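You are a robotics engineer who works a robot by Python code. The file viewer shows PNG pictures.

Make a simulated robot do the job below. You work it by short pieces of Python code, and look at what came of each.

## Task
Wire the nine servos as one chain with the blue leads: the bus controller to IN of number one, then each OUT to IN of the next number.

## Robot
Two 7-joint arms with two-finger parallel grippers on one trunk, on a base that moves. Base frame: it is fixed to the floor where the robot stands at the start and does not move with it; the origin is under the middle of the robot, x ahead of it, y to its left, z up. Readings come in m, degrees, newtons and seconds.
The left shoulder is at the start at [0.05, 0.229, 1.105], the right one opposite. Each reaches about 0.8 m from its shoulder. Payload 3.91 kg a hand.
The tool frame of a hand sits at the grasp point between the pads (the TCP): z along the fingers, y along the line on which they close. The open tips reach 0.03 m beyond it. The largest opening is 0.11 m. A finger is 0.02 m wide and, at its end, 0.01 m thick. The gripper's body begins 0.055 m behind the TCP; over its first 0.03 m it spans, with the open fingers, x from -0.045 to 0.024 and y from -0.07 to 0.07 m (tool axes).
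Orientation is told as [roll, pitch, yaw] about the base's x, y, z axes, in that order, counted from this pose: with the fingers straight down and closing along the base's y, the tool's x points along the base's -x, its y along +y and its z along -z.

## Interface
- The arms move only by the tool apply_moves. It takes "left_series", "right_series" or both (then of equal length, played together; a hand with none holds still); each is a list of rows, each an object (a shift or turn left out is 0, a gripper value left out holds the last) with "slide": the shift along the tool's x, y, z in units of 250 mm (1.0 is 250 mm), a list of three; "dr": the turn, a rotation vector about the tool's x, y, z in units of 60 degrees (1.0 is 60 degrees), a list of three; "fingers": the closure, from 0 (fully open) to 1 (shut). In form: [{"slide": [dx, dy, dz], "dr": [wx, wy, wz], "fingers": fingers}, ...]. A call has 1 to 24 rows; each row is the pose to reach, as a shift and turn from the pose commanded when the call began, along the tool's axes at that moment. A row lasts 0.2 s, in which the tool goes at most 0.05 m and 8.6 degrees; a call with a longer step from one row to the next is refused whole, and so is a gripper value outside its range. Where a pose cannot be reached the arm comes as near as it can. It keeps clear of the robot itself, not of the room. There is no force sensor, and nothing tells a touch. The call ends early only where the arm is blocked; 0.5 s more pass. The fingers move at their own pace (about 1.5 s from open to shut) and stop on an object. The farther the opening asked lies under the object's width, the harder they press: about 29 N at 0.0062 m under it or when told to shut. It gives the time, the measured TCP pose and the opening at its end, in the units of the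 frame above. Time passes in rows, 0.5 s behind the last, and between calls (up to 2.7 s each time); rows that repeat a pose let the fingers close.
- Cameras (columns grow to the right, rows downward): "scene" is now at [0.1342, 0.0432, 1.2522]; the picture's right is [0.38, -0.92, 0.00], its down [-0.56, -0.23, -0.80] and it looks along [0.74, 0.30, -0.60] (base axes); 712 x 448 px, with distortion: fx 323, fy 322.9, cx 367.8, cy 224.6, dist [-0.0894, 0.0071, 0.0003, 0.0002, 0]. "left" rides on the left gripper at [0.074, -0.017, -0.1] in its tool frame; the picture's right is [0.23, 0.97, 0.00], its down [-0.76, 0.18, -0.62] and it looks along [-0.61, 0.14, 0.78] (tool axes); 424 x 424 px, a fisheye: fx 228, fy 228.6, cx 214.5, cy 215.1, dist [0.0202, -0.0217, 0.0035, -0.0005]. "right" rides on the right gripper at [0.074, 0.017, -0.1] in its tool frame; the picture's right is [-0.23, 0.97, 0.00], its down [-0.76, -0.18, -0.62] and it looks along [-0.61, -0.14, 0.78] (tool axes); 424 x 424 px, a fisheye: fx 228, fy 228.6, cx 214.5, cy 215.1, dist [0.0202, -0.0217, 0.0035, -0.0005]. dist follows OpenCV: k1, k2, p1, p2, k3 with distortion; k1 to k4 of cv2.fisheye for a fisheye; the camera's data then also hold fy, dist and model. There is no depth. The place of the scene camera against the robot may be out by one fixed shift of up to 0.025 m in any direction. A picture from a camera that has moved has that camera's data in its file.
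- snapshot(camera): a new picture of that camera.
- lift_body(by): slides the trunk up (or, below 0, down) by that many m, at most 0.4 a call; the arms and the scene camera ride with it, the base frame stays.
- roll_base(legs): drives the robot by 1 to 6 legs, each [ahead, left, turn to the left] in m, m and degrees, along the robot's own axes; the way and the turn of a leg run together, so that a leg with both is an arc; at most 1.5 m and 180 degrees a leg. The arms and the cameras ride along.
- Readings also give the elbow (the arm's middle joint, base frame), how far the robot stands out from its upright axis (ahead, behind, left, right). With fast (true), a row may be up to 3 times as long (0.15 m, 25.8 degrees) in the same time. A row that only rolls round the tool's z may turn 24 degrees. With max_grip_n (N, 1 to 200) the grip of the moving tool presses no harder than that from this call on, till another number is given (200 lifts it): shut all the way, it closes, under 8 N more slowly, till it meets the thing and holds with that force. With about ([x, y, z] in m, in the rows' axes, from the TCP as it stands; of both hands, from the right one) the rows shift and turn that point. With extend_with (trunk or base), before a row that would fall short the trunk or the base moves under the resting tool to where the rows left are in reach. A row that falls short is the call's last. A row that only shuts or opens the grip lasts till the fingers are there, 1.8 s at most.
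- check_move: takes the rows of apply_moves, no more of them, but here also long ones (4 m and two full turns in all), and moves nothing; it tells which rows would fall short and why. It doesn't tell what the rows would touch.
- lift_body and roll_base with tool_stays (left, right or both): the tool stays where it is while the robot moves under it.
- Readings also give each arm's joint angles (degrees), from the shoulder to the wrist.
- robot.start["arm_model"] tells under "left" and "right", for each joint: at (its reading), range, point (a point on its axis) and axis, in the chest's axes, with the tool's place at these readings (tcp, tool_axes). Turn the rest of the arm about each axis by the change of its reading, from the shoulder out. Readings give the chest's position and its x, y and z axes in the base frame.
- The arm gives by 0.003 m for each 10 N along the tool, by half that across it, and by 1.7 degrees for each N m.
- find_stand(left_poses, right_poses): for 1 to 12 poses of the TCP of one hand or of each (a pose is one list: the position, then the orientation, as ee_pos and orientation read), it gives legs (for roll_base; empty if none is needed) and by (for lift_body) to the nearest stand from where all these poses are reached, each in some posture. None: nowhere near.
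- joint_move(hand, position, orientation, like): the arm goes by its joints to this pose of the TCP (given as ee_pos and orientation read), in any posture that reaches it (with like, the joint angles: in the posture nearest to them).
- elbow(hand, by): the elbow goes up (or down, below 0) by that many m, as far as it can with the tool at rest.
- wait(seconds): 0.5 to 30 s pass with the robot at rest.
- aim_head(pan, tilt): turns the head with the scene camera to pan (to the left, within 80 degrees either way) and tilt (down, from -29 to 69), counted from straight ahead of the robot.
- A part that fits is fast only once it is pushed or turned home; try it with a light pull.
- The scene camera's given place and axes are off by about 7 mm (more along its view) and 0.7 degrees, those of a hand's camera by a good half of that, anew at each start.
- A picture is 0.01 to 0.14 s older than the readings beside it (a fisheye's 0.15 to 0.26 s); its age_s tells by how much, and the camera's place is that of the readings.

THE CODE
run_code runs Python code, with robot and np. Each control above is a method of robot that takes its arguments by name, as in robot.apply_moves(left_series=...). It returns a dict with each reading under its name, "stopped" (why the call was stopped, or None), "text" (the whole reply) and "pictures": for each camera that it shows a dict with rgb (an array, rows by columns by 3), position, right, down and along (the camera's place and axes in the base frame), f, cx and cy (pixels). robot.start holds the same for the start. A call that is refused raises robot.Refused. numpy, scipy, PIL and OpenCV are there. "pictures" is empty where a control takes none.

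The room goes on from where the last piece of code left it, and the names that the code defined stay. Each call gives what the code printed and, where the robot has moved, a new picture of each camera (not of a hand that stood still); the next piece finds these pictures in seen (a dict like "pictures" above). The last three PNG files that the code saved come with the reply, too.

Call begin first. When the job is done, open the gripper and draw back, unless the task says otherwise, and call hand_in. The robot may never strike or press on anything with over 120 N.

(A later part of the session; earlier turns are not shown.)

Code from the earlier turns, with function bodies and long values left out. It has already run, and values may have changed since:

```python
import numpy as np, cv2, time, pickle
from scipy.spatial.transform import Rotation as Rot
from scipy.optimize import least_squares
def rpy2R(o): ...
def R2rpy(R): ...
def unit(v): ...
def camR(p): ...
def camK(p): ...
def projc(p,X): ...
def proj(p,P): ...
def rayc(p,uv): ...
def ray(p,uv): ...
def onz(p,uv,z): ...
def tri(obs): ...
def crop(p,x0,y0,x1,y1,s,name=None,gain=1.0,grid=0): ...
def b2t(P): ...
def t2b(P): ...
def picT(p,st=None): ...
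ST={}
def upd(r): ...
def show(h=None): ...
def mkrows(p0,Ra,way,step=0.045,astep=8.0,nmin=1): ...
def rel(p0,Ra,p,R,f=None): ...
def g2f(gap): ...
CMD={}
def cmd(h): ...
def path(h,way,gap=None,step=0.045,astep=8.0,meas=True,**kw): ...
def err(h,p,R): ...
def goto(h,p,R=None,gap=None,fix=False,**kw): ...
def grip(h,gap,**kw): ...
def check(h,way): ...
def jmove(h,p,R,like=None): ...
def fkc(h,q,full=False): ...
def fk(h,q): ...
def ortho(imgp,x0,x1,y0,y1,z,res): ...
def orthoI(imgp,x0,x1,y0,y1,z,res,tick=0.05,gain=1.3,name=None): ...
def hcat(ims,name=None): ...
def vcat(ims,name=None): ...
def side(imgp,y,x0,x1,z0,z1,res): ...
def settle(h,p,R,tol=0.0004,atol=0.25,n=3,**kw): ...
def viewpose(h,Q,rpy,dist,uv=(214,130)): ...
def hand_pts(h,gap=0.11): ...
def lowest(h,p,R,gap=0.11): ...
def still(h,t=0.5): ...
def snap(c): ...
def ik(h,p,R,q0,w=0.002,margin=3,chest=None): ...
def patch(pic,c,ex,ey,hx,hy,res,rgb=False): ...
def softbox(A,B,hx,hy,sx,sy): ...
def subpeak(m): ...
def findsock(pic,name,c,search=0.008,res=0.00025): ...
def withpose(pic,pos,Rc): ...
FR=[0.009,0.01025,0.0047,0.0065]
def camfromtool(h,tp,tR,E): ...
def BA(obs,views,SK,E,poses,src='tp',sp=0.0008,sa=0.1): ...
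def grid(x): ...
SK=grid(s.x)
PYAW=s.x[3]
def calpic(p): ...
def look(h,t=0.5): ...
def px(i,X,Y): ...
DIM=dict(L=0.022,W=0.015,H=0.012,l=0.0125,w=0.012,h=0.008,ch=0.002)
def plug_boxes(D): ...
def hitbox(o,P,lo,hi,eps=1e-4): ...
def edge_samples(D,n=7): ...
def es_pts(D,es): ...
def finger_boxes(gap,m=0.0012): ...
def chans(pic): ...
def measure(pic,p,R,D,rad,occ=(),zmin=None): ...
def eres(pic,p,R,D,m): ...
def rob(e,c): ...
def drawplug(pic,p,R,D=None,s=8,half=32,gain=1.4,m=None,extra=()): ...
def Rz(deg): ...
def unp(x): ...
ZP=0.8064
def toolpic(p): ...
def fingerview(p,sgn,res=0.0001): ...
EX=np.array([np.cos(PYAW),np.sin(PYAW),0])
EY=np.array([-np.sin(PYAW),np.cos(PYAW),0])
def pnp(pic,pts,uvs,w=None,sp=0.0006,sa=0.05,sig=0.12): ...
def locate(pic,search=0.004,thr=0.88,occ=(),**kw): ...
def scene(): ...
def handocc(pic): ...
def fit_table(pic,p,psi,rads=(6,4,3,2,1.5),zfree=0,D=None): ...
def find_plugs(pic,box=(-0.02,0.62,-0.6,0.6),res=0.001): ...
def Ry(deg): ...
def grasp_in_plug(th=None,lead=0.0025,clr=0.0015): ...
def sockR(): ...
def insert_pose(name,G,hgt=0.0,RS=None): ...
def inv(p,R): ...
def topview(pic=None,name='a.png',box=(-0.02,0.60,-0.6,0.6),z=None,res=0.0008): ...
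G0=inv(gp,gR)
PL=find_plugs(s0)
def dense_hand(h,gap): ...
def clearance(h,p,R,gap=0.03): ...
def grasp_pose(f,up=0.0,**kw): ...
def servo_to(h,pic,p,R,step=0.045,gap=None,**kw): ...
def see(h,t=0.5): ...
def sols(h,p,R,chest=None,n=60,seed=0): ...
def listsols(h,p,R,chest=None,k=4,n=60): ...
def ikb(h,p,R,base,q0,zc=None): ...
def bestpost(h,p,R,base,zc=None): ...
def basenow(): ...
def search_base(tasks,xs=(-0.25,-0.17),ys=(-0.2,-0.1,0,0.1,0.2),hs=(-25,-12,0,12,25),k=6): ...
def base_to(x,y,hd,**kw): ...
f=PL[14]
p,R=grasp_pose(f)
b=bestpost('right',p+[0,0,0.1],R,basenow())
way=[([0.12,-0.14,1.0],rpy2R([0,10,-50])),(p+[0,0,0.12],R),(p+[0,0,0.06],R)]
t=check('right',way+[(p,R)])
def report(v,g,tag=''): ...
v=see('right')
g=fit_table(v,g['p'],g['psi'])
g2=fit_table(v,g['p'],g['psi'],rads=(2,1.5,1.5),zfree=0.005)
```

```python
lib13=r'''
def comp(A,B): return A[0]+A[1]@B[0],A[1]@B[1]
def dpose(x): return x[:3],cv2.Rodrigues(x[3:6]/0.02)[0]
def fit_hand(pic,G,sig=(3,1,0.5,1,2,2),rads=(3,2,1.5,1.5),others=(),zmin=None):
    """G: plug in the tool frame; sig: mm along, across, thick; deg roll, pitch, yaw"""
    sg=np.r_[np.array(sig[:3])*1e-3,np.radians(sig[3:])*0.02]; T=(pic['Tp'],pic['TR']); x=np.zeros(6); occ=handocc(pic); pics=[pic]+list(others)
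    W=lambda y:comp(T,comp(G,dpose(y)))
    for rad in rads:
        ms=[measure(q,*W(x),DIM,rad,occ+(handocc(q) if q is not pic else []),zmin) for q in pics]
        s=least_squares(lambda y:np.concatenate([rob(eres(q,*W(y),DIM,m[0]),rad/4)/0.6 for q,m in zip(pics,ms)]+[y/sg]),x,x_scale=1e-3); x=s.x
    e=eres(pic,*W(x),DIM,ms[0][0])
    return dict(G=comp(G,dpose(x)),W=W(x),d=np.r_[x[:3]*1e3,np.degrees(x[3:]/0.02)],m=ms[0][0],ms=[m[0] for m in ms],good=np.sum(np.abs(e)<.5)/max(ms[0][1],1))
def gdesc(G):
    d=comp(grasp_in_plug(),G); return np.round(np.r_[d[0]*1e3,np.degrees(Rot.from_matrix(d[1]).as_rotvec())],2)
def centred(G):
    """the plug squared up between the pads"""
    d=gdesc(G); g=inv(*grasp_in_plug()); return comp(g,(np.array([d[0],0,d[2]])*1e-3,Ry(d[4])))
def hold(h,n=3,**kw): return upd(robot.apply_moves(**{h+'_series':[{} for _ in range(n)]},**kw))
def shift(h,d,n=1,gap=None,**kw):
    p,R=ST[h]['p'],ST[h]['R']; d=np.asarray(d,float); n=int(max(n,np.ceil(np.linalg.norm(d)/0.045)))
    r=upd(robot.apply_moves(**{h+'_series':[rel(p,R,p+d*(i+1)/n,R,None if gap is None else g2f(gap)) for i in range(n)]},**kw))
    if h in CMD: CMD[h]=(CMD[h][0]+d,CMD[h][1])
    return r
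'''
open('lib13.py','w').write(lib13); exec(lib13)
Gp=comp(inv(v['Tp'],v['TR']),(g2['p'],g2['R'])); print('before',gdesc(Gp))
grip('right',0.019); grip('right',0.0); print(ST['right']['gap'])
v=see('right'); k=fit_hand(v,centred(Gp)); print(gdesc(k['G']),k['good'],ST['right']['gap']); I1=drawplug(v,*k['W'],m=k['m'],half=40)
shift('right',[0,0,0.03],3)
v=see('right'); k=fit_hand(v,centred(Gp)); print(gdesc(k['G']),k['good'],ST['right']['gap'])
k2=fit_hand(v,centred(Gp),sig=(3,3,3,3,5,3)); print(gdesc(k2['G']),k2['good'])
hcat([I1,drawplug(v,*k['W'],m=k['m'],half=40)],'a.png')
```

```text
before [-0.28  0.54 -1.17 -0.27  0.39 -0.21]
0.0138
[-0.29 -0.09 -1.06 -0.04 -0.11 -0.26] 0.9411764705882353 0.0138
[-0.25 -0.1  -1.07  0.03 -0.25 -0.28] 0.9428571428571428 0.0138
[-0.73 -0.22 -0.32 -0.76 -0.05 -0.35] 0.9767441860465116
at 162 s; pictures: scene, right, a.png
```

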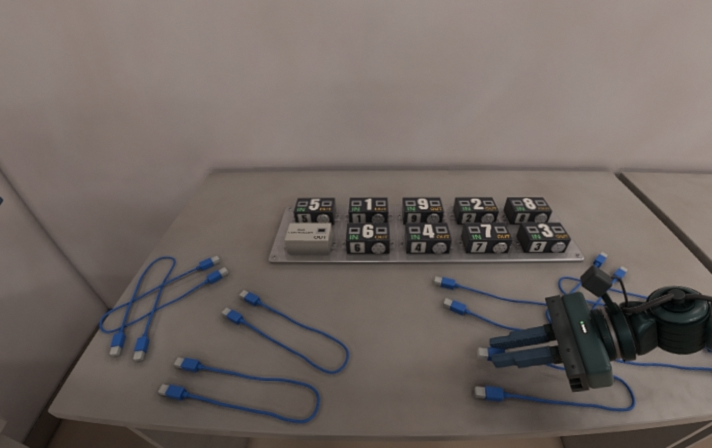

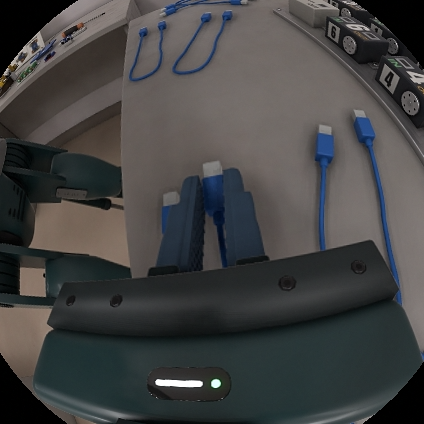

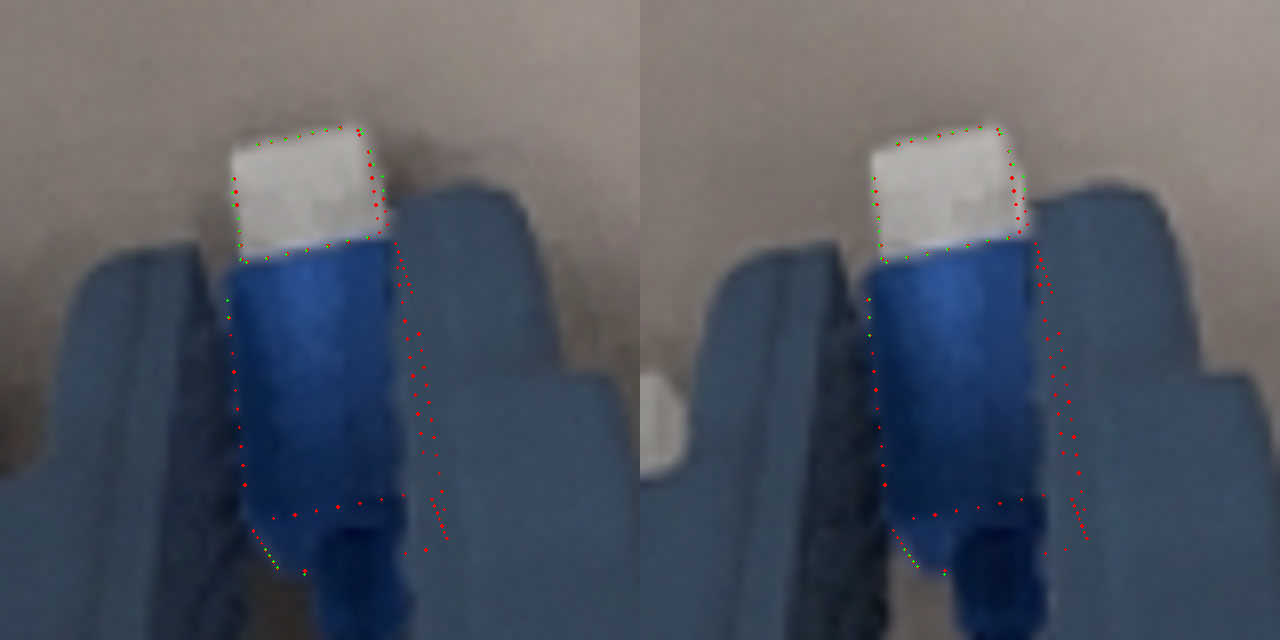

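```python
GH={'right':centred(k['G'])}; GH['right']=k['G']
def toolfor(h,p,R): return comp((np.asarray(p,float),R),inv(*GH[h]))
def plugnow(h): return comp((ST[h]['p'],ST[h]['R']),GH[h])
def down(psi,pitch=90): return Rz(psi)@Ry(pitch)
print(sockR(),down(180+np.degrees(PYAW)))
way=[toolfor('right',[0.11,0.0,0.90],down(85,30)),toolfor('right',[0.15,0.03,0.92],down(100,90))]
t=check('right',way+[toolfor('right',[0.2,0.08,0.92],down(180))]); print(t)
path('right',way,meas=True); show('right')
s=scene(); crop(s,300,150,712,448,3,'a.png',gain=1.4)
```

```text
[[ 0.     -0.0187 -0.9998]
 [ 0.     -0.9998  0.0187]
 [-1.     -0.     -0.    ]] [[-0.     -0.0187 -0.9998]
 [ 0.     -0.9998  0.0187]
 [-1.      0.      0.    ]]
every row is in reach
right p [0.1474 0.0491 0.9506] rpy [ -0.5 -30.6 -79.8] gap 0.0138 q [ 119.8    2.  -124.9   97.3  -70.6   86.1  -19.8] elb [ 0.06 -0.1   1.27]
at 165 s; pictures: scene, right, a.png
```

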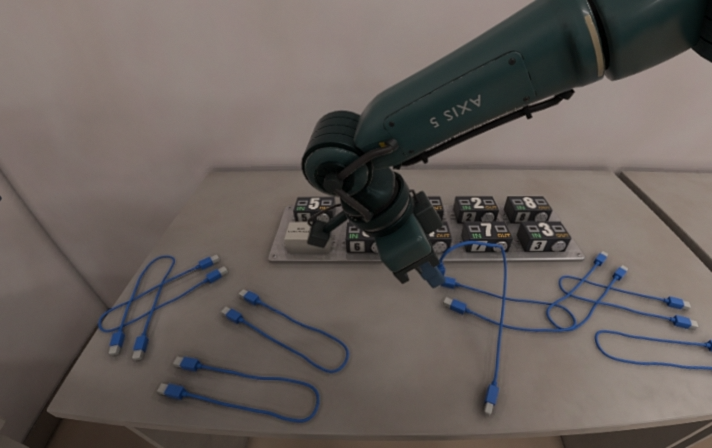

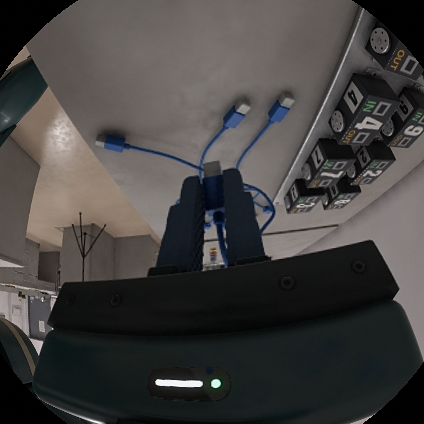

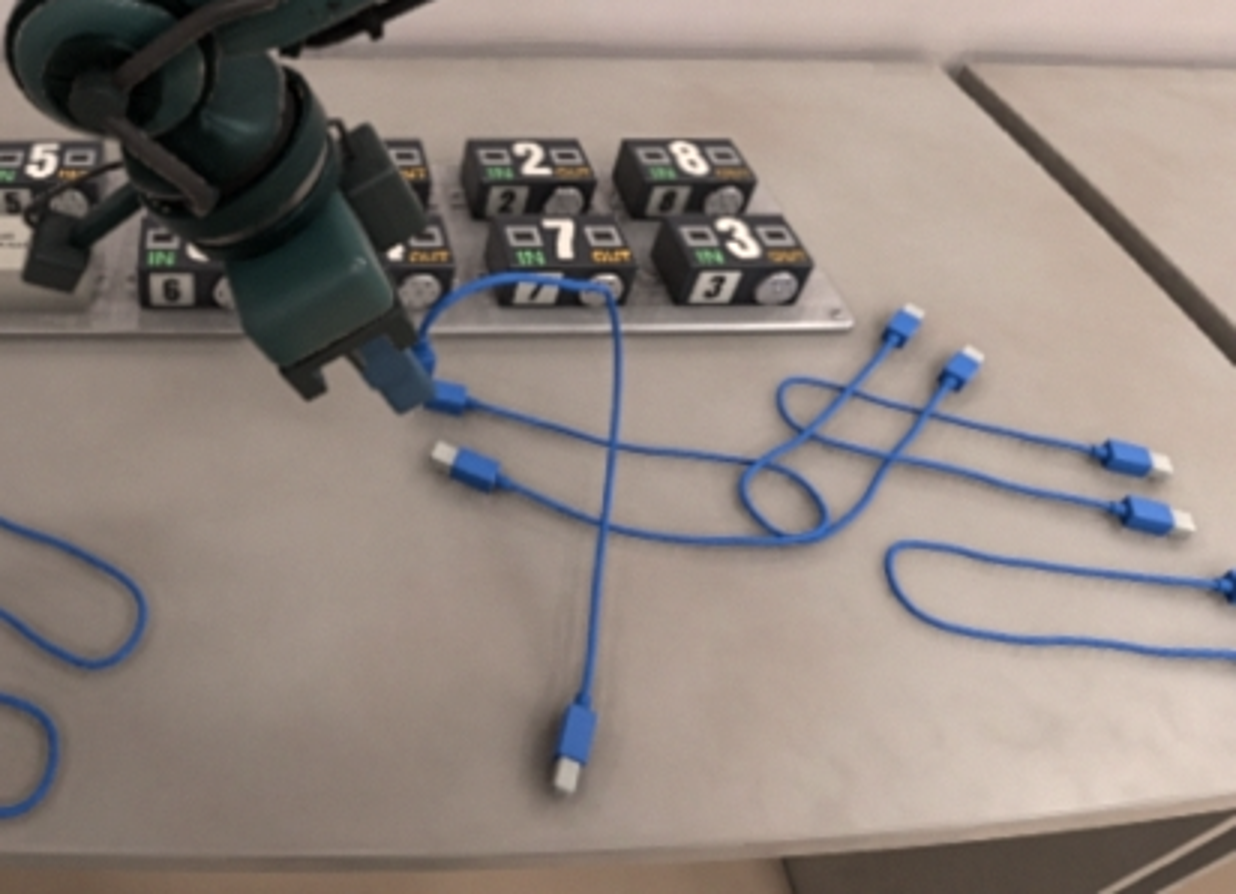

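```python
way=[toolfor('right',[0.22,0.09,0.91],down(140)),toolfor('right',[0.28,0.16,0.90],down(179))]
t=check('right',way+[toolfor('right',SK['0o']+[0,0,0.04],sockR()),toolfor('right',SK['0o'],sockR())]); print(t)
path('right',way,meas=False); show('right')
upd(robot.elbow(hand='right',by=-0.12)); show('right')
s=scene(); crop(s,250,100,662,448,3,'a.png',gain=1.4)
```

```text
every row is in reach
right p [0.2608 0.1597 0.9304] rpy [ -0.8 -30.4  -0.8] gap 0.0138 q [ 112.4   -0.8 -123.1   86.2  -97.    58.   -87.9] elb [ 0.07 -0.09  1.23]
right p [0.2614 0.1597 0.9297] rpy [ -0.8 -30.3  -0.8] gap 0.0138 q [  89.8    7.1  -95.1   86.3 -120.2   81.3  -96. ] elb [ 0.09 -0.13  1.12]
at 169 s; pictures: scene, right, a.png
```

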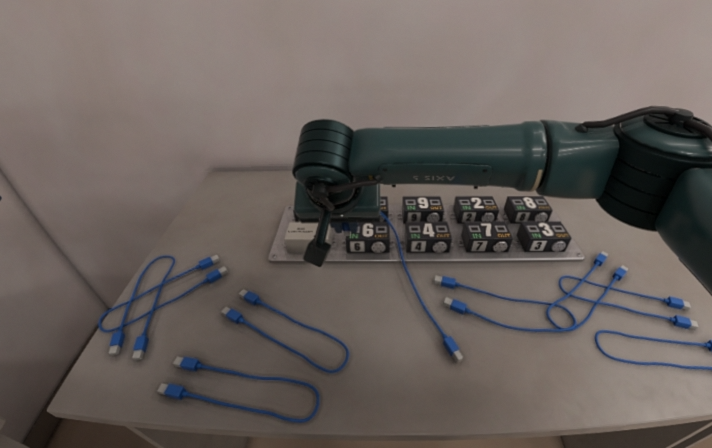

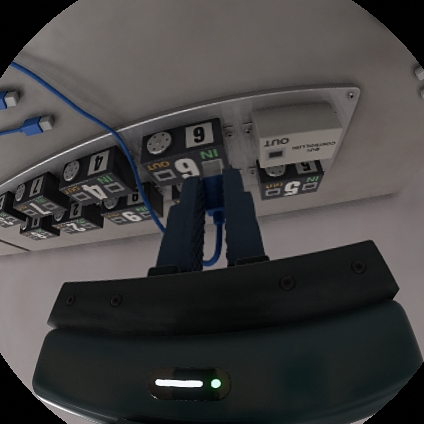

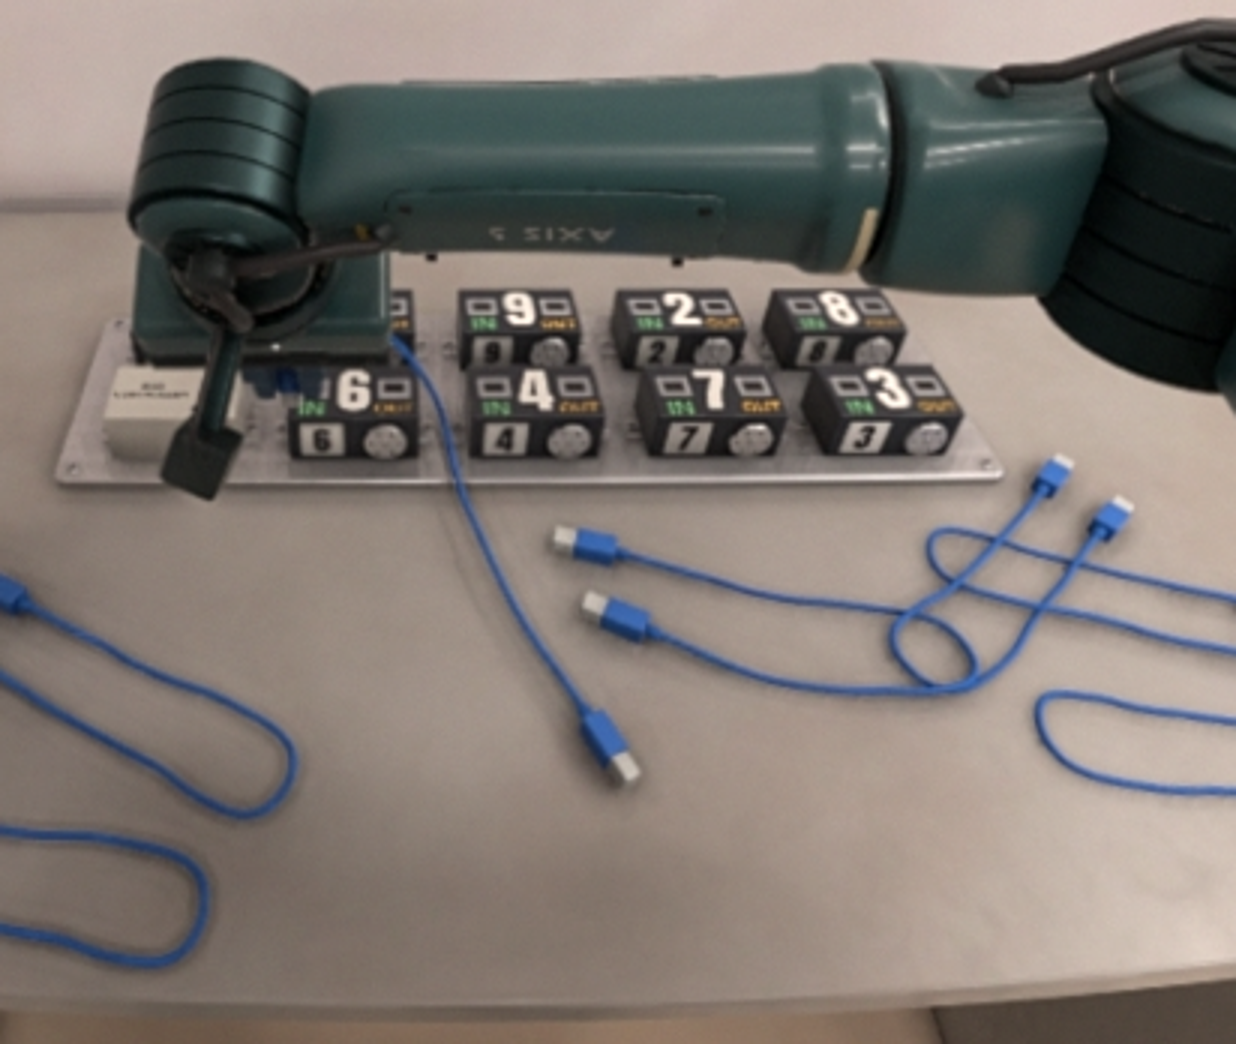

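```python
lib14=r'''
def tiperr(W,name):
    tip=W[0]+W[1][:,0]*DIM['l']; d=tip-SK[name]
    return np.round(np.r_[d@EX,d@EY,d[2]]*1e3,2),np.round(np.degrees(Rot.from_matrix(W[1]@sockR().T).as_rotvec()),2)
def sockrect(name,hx=0.0045,hy=0.0065): return [SK[name]+EX*a*hx+EY*b*hy for a,b in((-1,-1),(-1,1),(1,1),(1,-1),(-1,-1))]
'''
open('lib14.py','w').write(lib14); exec(lib14)
goto('right',*toolfor('right',SK['0o']+[0,0,0.03],sockR()),meas=False); show('right')
pl,Rl=np.array([0.34,0.355,0.905]),rpy2R([0,-40,-90])
print(clearance('left',pl,Rl)); way=[([0.30,0.45,1.0],rpy2R([0,-30,-60])),(pl+[0,0.03,0.04],Rl),(pl,Rl)]
t=check('left',way); print(t)
if 'every' in t: path('left',way,gap=0.05); show('left')
v=see('right'); vl=see('left'); print(v['loc'],v['rms'],v['dloc'],vl['loc'],vl.get('rms'),vl.get('dloc'))
k=fit_hand(v,GH['right'],sig=(1,1,0.5,1,2,2)); print(gdesc(k['G']),k['good'],tiperr(k['W'],'0o'))
k2=fit_hand(v,GH['right'],sig=(2,1,2,1,3,2),others=[vl]); print(gdesc(k2['G']),k2['good'],tiperr(k2['W'],'0o'))
hcat([drawplug(v,*k2['W'],m=k2['m'],half=45,extra=[sockrect('0o')],gain=1.8),drawplug(vl,*k2['W'],m=k2['ms'][1],half=36,s=10,extra=[sockrect('0o')],gain=1.8)],'a.png')
```

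```text
off by [-0.0019  0.0008  0.005 ] [ 0.3233 -0.0567  0.1127]
right p [0.3223 0.214  0.9032] rpy [ -0.7 -30.2  -0.8] gap 0.0138 q [  86.3   -8.1  -95.9   57.  -119.3   73.2 -107.7] elb [ 0.08 -0.04  1.11]
[0.0763 0.1313 0.1067]
left hand would fall short: row 1, 2, 3 (row 1: joint 7 at its end (1 is at the shoulder); short by 0.152 m and 38.0 degrees; another posture of the arm reaches the last pose; with extend_with the robot looks for a place from which the rows are in reach)
21 0.07938049409308753 [-0.0002 -0.0002 -0.0003] 0 None None
[-0.02 -0.02 -0.94 -0.08 -0.73 -0.45] 0.9117647058823529 (array([ 1.22, -1.29, 11.57]), array([-0.18,  0.44,  0.01]))
[-0.35 -0.13 -0.4  -0.09 -0.68 -0.34] 0.7727272727272727 (array([ 0.69, -1.2 , 11.9 ]), array([-0.3 ,  0.39,  0.03]))
at 172 s; pictures: scene, right, a.png
```

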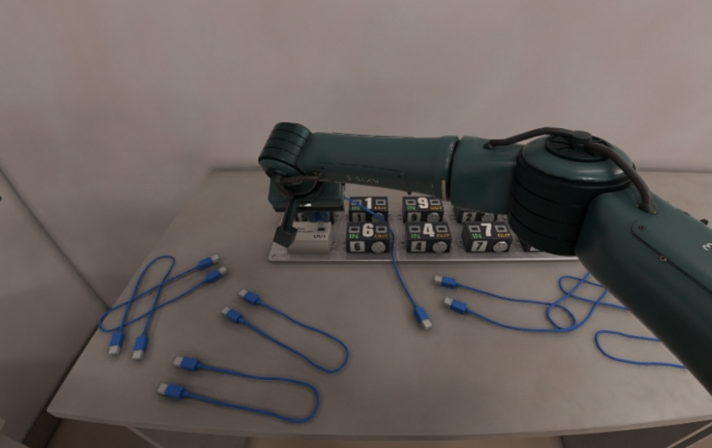

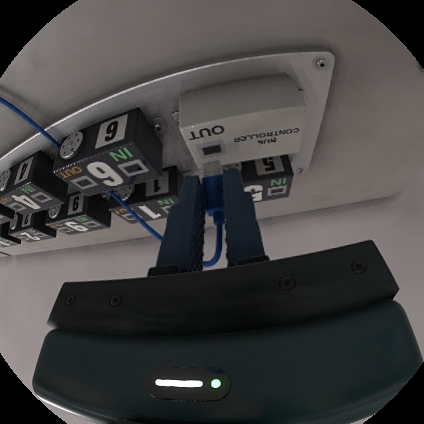

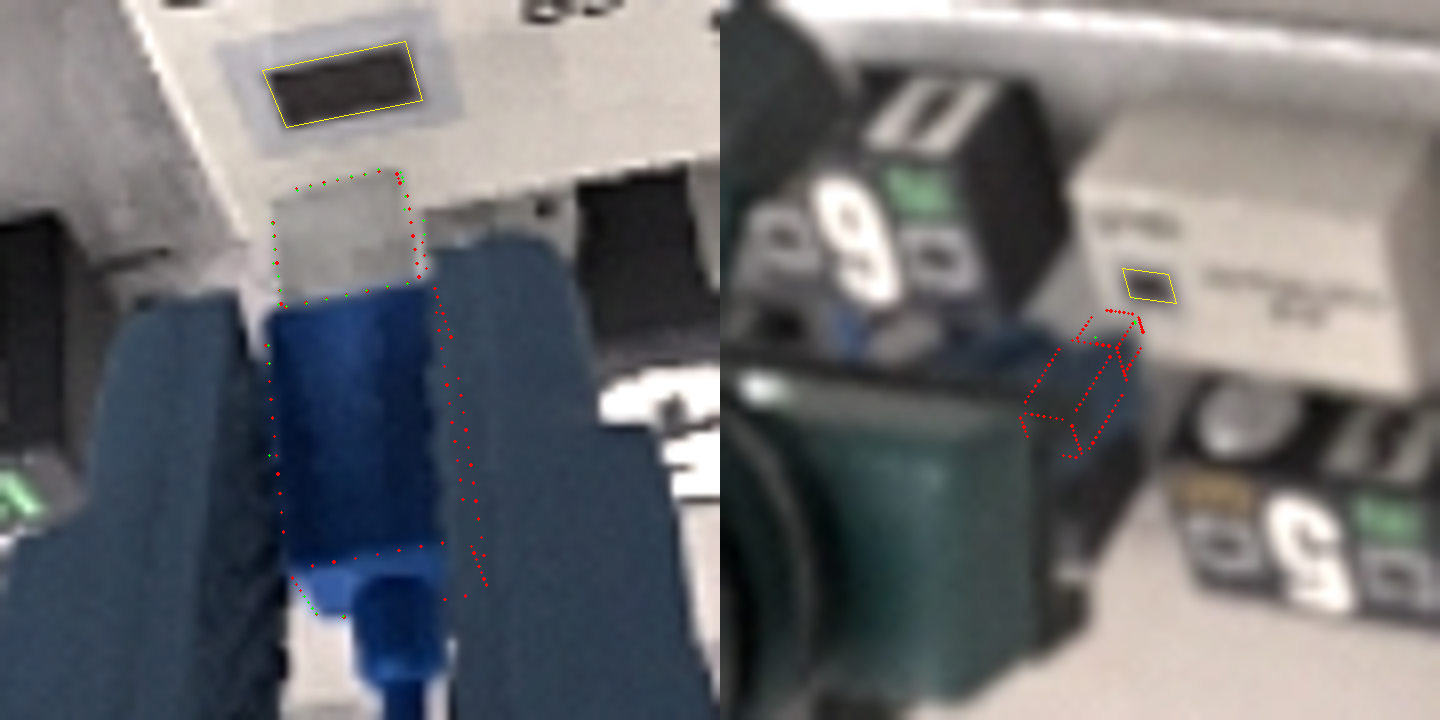

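```python
p0=[0.20,0.50,1.06]
way=[(p0,rpy2R([0,0,60])),(p0,rpy2R([0,0,150])),(p0,rpy2R([0,0,240])),([0.30,0.45,1.0],rpy2R([0,-25,270])),(pl+[0,0.03,0.04],Rl),(pl,Rl)]
t=check('left',way); print(t)
if 'every' in t:
    path('left',way[:4],gap=0.05); show('left')
    path('left',way[4:]); show('left')
v=see('right'); vl=see('left'); print(v['loc'],v['rms'],v['dloc'],vl['loc'],vl.get('rms'),vl.get('dloc'))
k=fit_hand(v,GH['right'],sig=(1,1,0.5,1,2,2)); print(gdesc(k['G']),k['good'],tiperr(k['W'],'0o'))
k2=fit_hand(v,GH['right'],sig=(2,1,2,1,3,2),others=[vl]); print(gdesc(k2['G']),k2['good'],tiperr(k2['W'],'0o'))
hcat([drawplug(v,*k2['W'],m=k2['m'],half=45,extra=[sockrect('0o')],gain=1.8),drawplug(vl,*k2['W'],m=k2['ms'][1],half=36,s=10,extra=[sockrect('0o')],gain=1.8)],'a.png')
```

```text
left hand would fall short: row 3, 4, 5, 6 (row 3: joint 7 at its end (1 is at the shoulder); short by 0.001 m and 99.0 degrees; another posture of the arm reaches the last pose; with extend_with the robot looks for a place from which the rows are in reach)
20 0.07597072799372592 [-0.0003 -0.0002 -0.0003] 0 None None
[-0.03 -0.08 -0.92 -0.05 -0.7  -0.6 ] 0.8611111111111112 (array([ 1.26, -1.18, 11.5 ]), array([-0.05,  0.41, -0.03]))
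[-0.51 -0.2  -0.16 -0.09 -0.6  -0.37] 0.7391304347826086 (array([ 0.52, -1.1 , 11.97]), array([-0.29,  0.31,  0.01]))
at 174 s; pictures: scene, a.png
```

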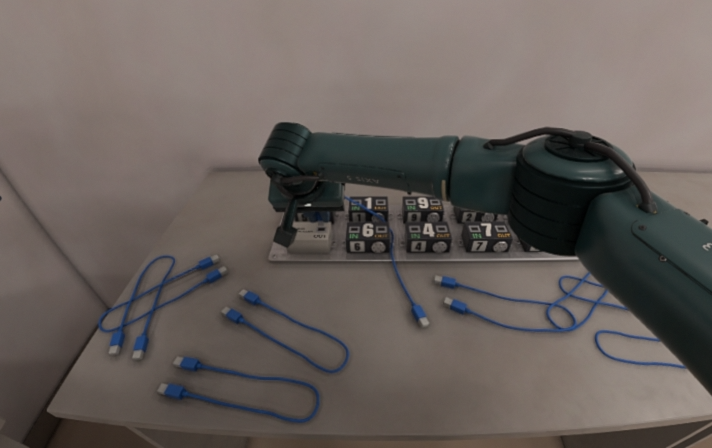

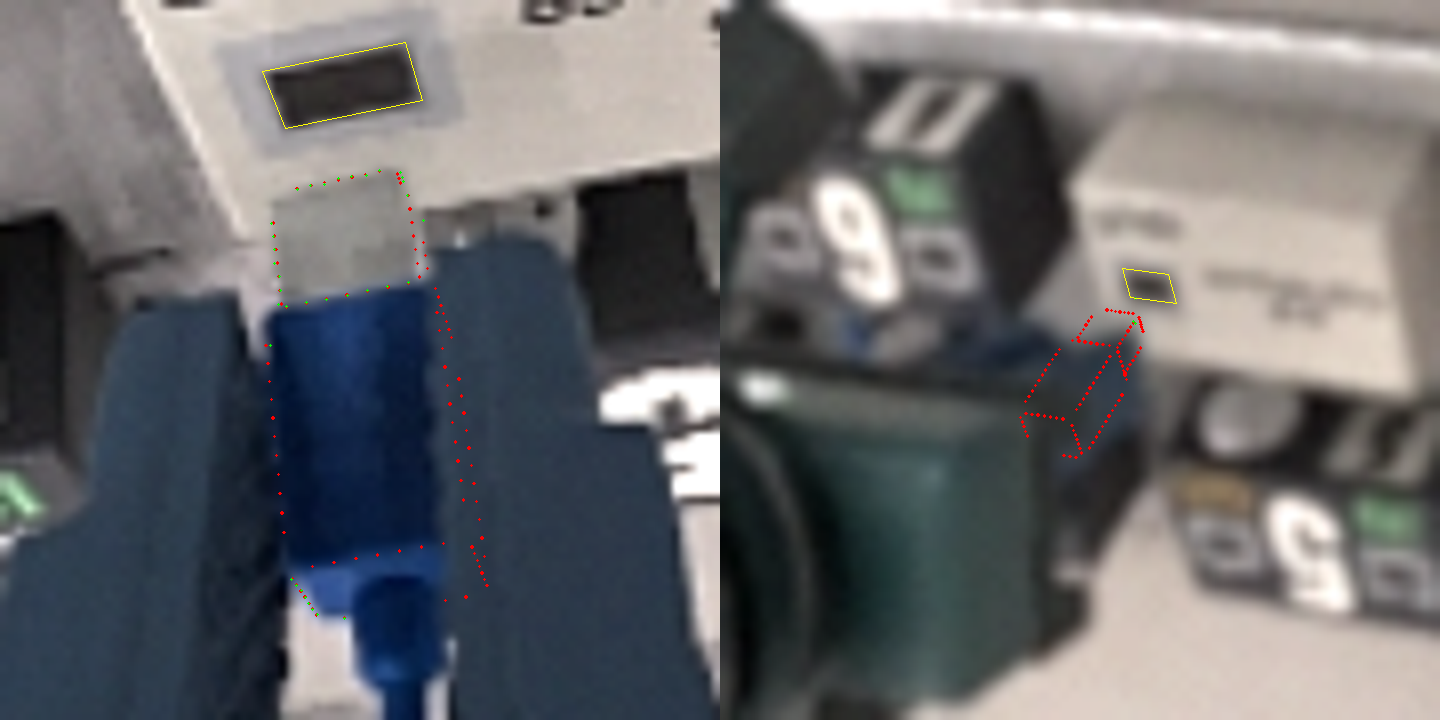

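```python
t=check('left',way[:2]); print(t)
path('left',way[:2],gap=0.05); show('left')
t=check('left',way[2:]); print(t)
if 'every' in t:
    path('left',way[2:4]); show('left')
    path('left',way[4:]); show('left')
v=see('right'); vl=see('left'); print(v['loc'],v['rms'],v['dloc'],vl['loc'],vl.get('rms'),vl.get('dloc'))
k=fit_hand(v,GH['right'],sig=(1,1,0.5,1,2,2)); print(gdesc(k['G']),k['good'],tiperr(k['W'],'0o'))
k2=fit_hand(v,GH['right'],sig=(2,1,2,1,3,2),others=[vl]); print(gdesc(k2['G']),k2['good'],tiperr(k2['W'],'0o'))
hcat([drawplug(v,*k2['W'],m=k2['m'],half=45,extra=[sockrect('0o')],gain=1.8),drawplug(vl,*k2['W'],m=k2['ms'][1],half=36,s=10,extra=[sockrect('0o')],gain=1.8)],'a.png')
```

```text
every row is in reach
left p [0.1986 0.4999 1.0599] rpy [  0.1  -0.  150.3] gap 0.0498 q [ 87.5  60.5 -63.6  89.2 -91.5 114.3  -1.8] elb [-0.06  0.61  1.13]
every row is in reach
left p [0.2997 0.4492 0.9977] rpy [ -0.1 -25.1 -90.3] gap 0.0498 q [ 79.5  44.4 -58.3  58.1 -84.5 101.2 104.5] elb [0.01 0.56 1.09]
left p [0.3396 0.3556 0.9093] rpy [  0.3 -39.7 -90.4] gap 0.0498 q [ 70.2  31.6 -55.8  45.  -79.   88.2  97.8] elb [0.04 0.5  1.04]
20 0.07737970238306313 [-0.      0.0002 -0.0002] 0 None None
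[-0.03 -0.11 -0.94 -0.09 -0.65 -0.53] 0.7894736842105263 (array([ 1.3 , -1.15, 11.45]), array([-0.13,  0.34,  0.01]))
[-1.36 -0.53  1.29 -0.51 -0.82 -0.06] 0.7777777777777778 (array([-0.98, -0.83, 12.77]), array([-0.6 ,  0.52,  0.42]))
at 185 s; pictures: scene, left, a.png
```

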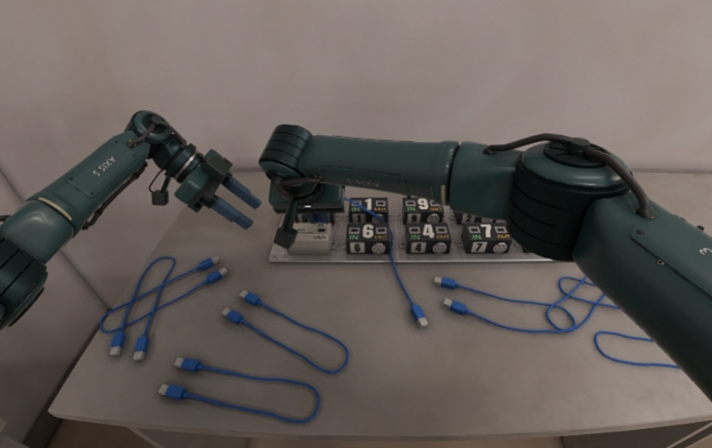

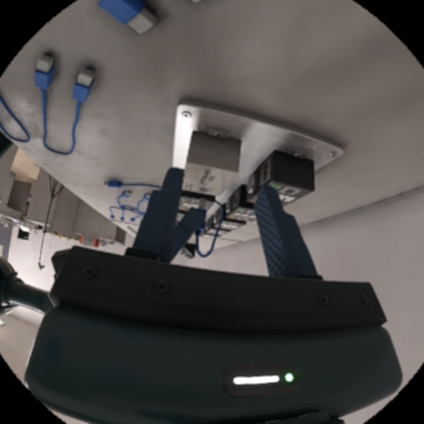

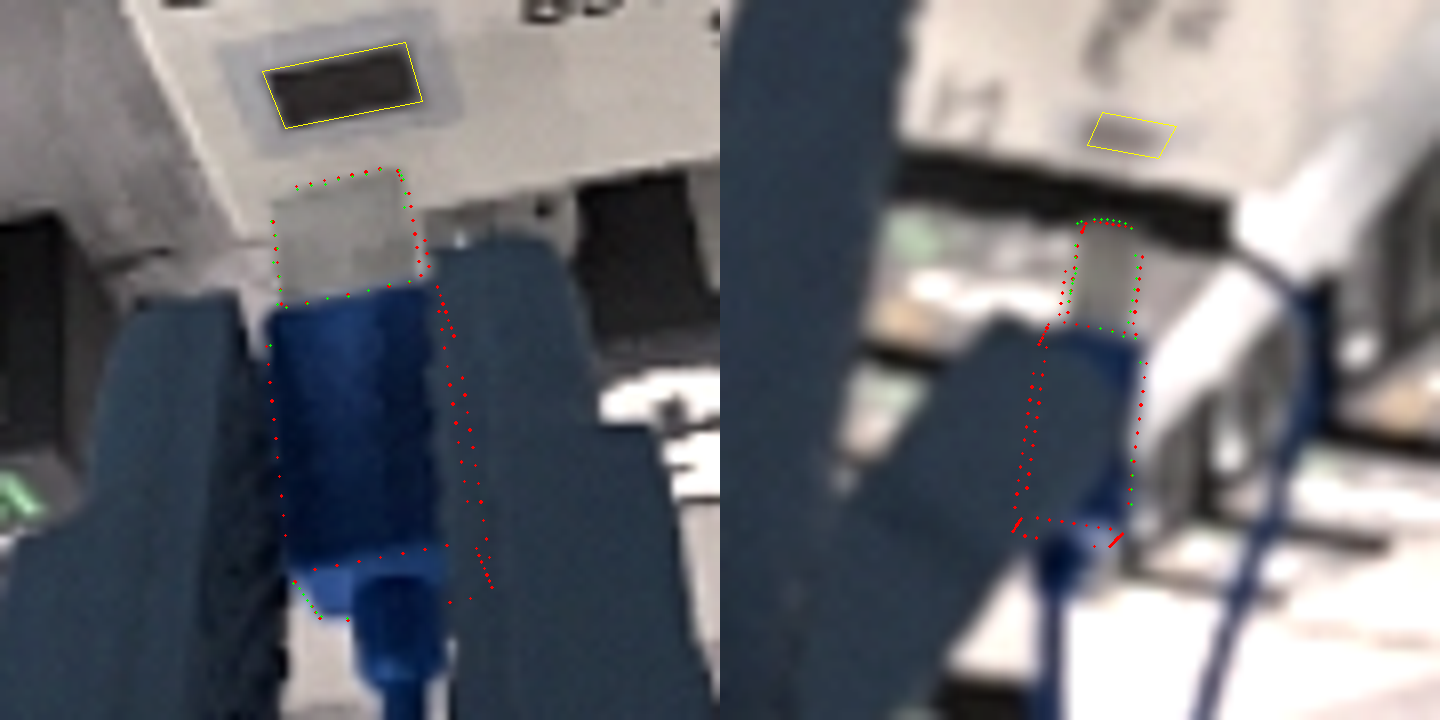

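```python
def anchor(pic,name,search=0.004):
    c=SK[name]; res=0.00025; uv=proj(pic,c)
    J=np.array([proj(pic,c+EX*1e-3)-uv,proj(pic,c+EY*1e-3)-uv]).T
    sx,sy=np.linalg.norm(np.linalg.inv(J),axis=1)*1e-3*(1.1 if pic['cam']=='left' else 0.7)
    hx,hy=0.011,0.0115; a=np.arange(-hx,hx+res/2,res); b=np.arange(-hy,hy+res/2,res); A,B=np.meshgrid(a,b,indexing='ij')
    bg=1.25 if name=='0o' else 0.25
    T=bg+(1-bg)*softbox(A,B,FR[0],FR[1],sx,sy)-0.9*softbox(A,B,FR[2],FR[3],sx,sy)
    i,j,s=subpeak(cv2.matchTemplate(patch(pic,c,EX,EY,hx+search,hy+search,res),T.astype(np.float32),cv2.TM_CCOEFF_NORMED))
    P=c+EX*(i*res-search)+EY*(j*res-search); print('anchor',s,(P-c)*1e3)
    return pnp(pic,np.array([c]),np.array([proj(pic,P)]),sp=0.001)
vl2=anchor(vl,'0o')
k2=fit_hand(v,GH['right'],sig=(2,1,2,1,3,2),others=[vl2]); print(gdesc(k2['G']),k2['good'],tiperr(k2['W'],'0o'))
GH['right']=k2['G']
servo_to('right',v,*toolfor('right',SK['0o']+[0,0,DIM['l']+0.002],sockR()),step=0.005)
v=see('right'); vl=anchor(look('left'),'0o'); print(v['loc'],v['rms'],v['dloc'])
W=comp((v['Tp'],v['TR']),GH['right']); print(tiperr(W,'0o'))
k2=fit_hand(v,GH['right'],sig=(2,1,2,1,3,2),others=[vl]); print(gdesc(k2['G']),k2['good'],tiperr(k2['W'],'0o'))
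hcat([drawplug(v,*W,half=45,extra=[sockrect('0o')],gain=1.8),drawplug(vl,*W,half=36,s=10,extra=[sockrect('0o')],gain=1.5)],'a.png')
```

```text
anchor 0.95894355 [-1.7898 -1.2542  0.    ]
[-0.44 -0.22 -0.34 -0.3  -0.9  -0.46] 0.717391304347826 (array([ 0.64, -1.06, 11.86]), array([-0.2 ,  0.59,  0.21]))
anchor 0.8338361 [-1.5996 -1.0618  0.    ]
17 0.061491511087027356 [-0.0002 -0.      0.0001]
(array([-0.08,  0.92,  3.94]), array([0.31, 0.15, 0.24]))
[-0.79 -0.26  0.37 -0.3  -1.5   0.01] 0.723404255319149 (array([-0.93,  0.85,  4.29]), array([-0.15,  0.76,  0.23]))
at 187 s; pictures: scene, right, a.png
```

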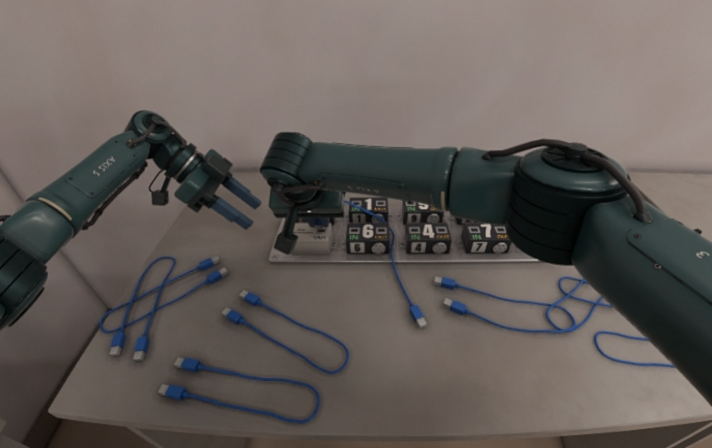

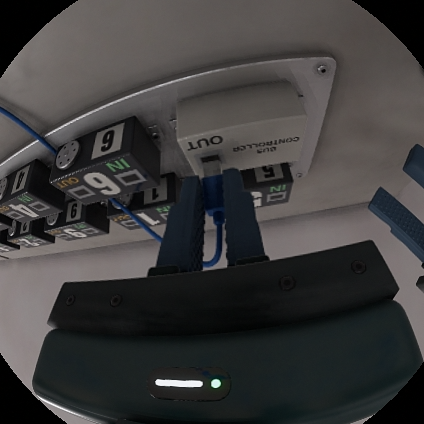

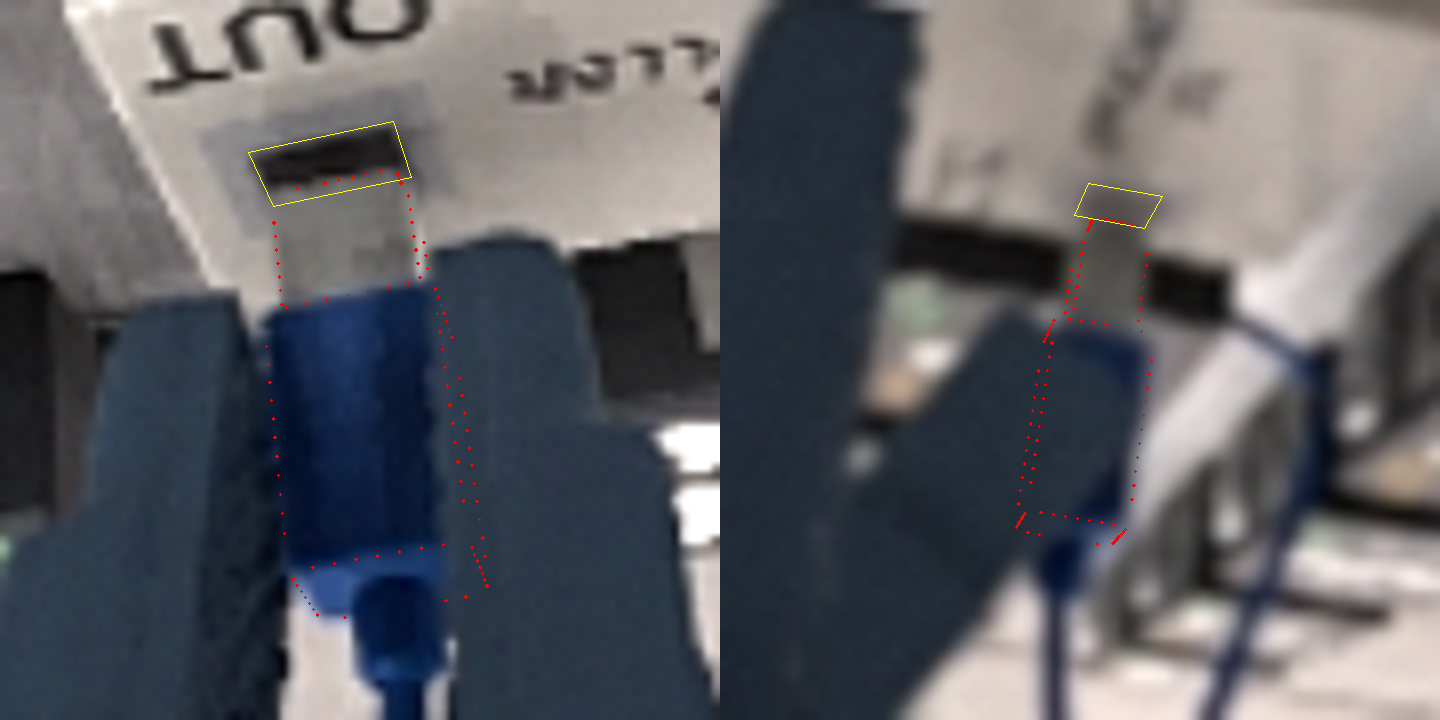

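```python
def state(h,name,t=0.5):
    v=see(h,t); W=comp((v['Tp'],v['TR']),GH[h]); e,a=tiperr(W,name); print('  loc',v['loc'],'tip',e,a,'chest z',ST['chest'][2],'gap',ST[h]['gap']); return v,W,e
for i in range(3):
    servo_to('right',v,*toolfor('right',SK['0o']+[0,0,DIM['l']+0.0015],sockR()),step=0.005)
    v,W,e=state('right','0o')
    if np.abs(e[:2]).max()<0.4: break
ims=[drawplug(v,*W,half=40,s=5,extra=[sockrect('0o')],gain=1.8)]
if np.abs(e[:2]).max()<0.6:
  for i in range(2):
    shift('right',[0,0,-0.004],2)
    v,W,e=state('right','0o'); ims.append(drawplug(v,*W,half=40,s=5,extra=[sockrect('0o')],gain=1.8))
hcat(ims,'a.png')
```

```text
loc 16 tip [-0.39 -0.68  1.33] [-0.18  0.14 -0.28] chest z 1.1248 gap 0.0138
  loc 16 tip [ 0.4  -0.58  1.91] [-0.18 -0.37  0.2 ] chest z 1.1248 gap 0.0138
  loc 17 tip [-0.67  0.75  1.48] [ 0.34  0.2  -0.27] chest z 1.1248 gap 0.0138
at 190 s; pictures: scene, a.png
```

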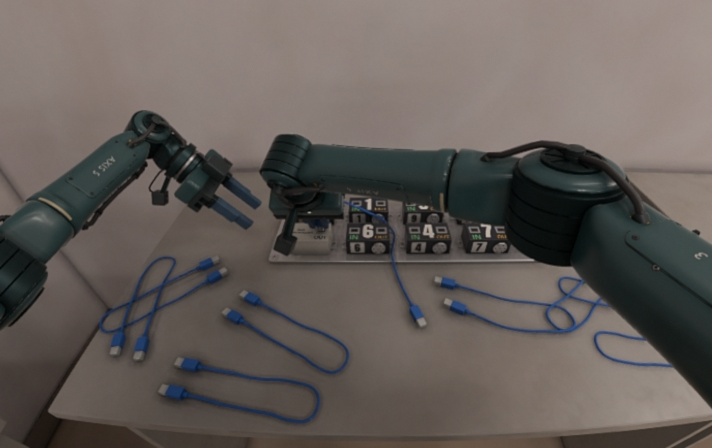

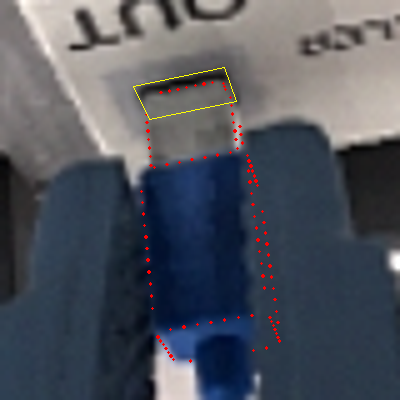

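```python
def align(h,name,zt=1.5,tol=0.35,n=5,gain=0.6,st=None):
    v,W,e=st or state(h,name)
    for i in range(n):
        if np.abs(e[:2]).max()<tol and e[2]<zt+1.5: break
        shift(h,-(EX*e[0]+EY*e[1])*1e-3*gain+np.array([0,0,(zt-e[2])*1e-3*0.8]),2)
        v,W,e=state(h,name)
    return v,W,e
v,W,e=align('right','0o',st=(v,W,e))
ims=[drawplug(v,*W,half=40,s=5,extra=[sockrect('0o')],gain=1.8)]
if np.abs(e[:2]).max()<0.6:
  for i in range(2):
    shift('right',[0,0,-0.004],2)
    v,W,e=state('right','0o'); ims.append(drawplug(v,*W,half=40,s=5,extra=[sockrect('0o')],gain=1.8))
hcat(ims,'a.png')
```

```text
loc 17 tip [-0.56  0.69  1.56] [ 0.33  0.19 -0.28] chest z 1.1248 gap 0.0138
  loc 16 tip [0.38 0.76 2.6 ] [ 0.34  0.2  -0.27] chest z 1.1248 gap 0.0138
  loc 16 tip [ 0.39 -0.27  1.47] [ 0.34  0.19 -0.28] chest z 1.1248 gap 0.0138
  loc 16 tip [ 0.39 -0.23  1.51] [ 0.35  0.19 -0.28] chest z 1.1248 gap 0.0138
  loc 17 tip [-0.58 -0.29  1.45] [ 0.33  0.23 -0.29] chest z 1.1248 gap 0.0138
  loc 15 tip [ 0.34 -0.3  -2.06] [ 0.33 -0.06 -0.27] chest z 1.1249 gap 0.0138
  loc 15 tip [ 0.33  0.01 -4.48] [ 0.4  -0.3  -0.25] chest z 1.1249 gap 0.0138
at 198 s; pictures: scene, right, a.png
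```

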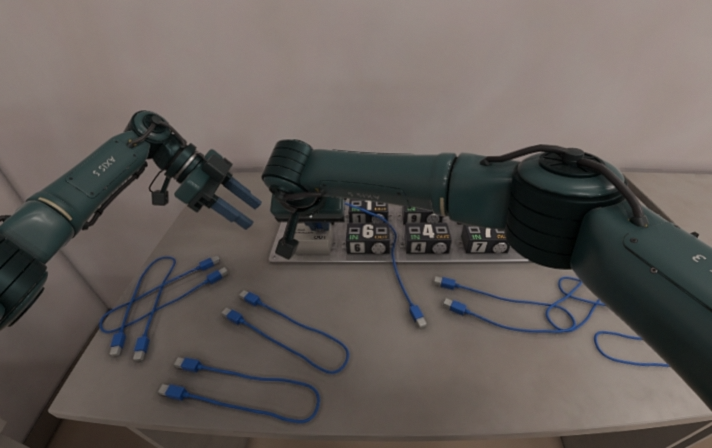

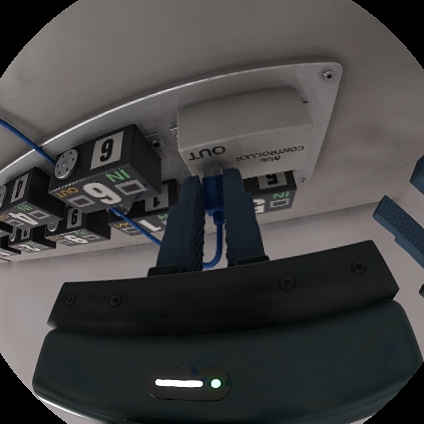

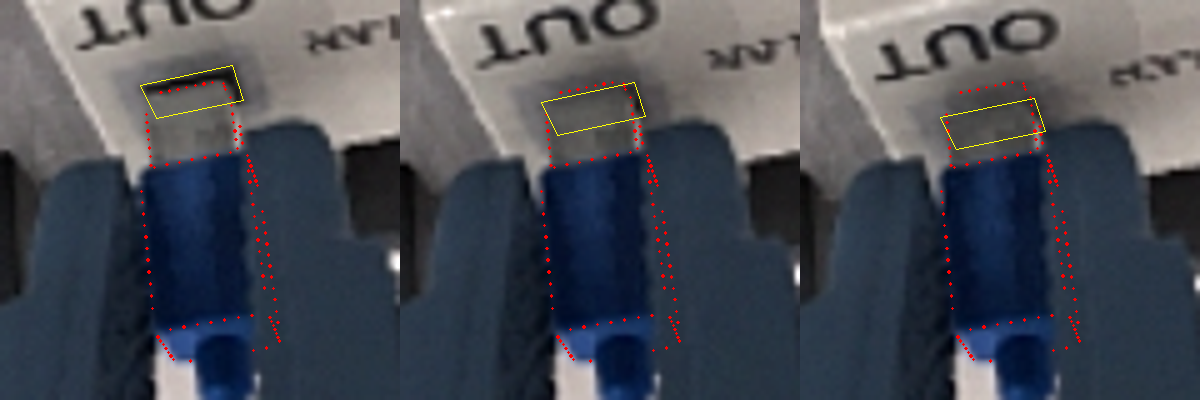

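```python
ims=[]
for i in range(4):
    shift('right',[0,0,-0.003],2)
    v,W,e=state('right','0o'); ims.append(drawplug(v,*W,half=40,s=5,extra=[sockrect('0o')],gain=1.8))
    if e[2]<-13: break
hcat(ims,'a.png')
vl=look('left'); drawplug(vl,*W,half=36,s=10,extra=[sockrect('0o')],gain=1.5).save('b.png')
```

```text
loc 15 tip [ 0.44  0.06 -7.02] [ 0.37 -0.3  -0.28] chest z 1.1249 gap 0.0138
  loc 15 tip [ 0.46  0.16 -8.15] [ 0.34 -0.48 -0.3 ] chest z 1.1249 gap 0.0138
  loc 15 tip [ 0.37  0.3  -9.02] [ 0.33 -0.65 -0.26] chest z 1.1257 gap 0.0138
  loc 15 tip [  0.51   0.39 -13.27] [ 0.33 -0.35 -0.31] chest z 1.1257 gap 0.0138
at 203 s; pictures: scene, right, a.png, b.png
```

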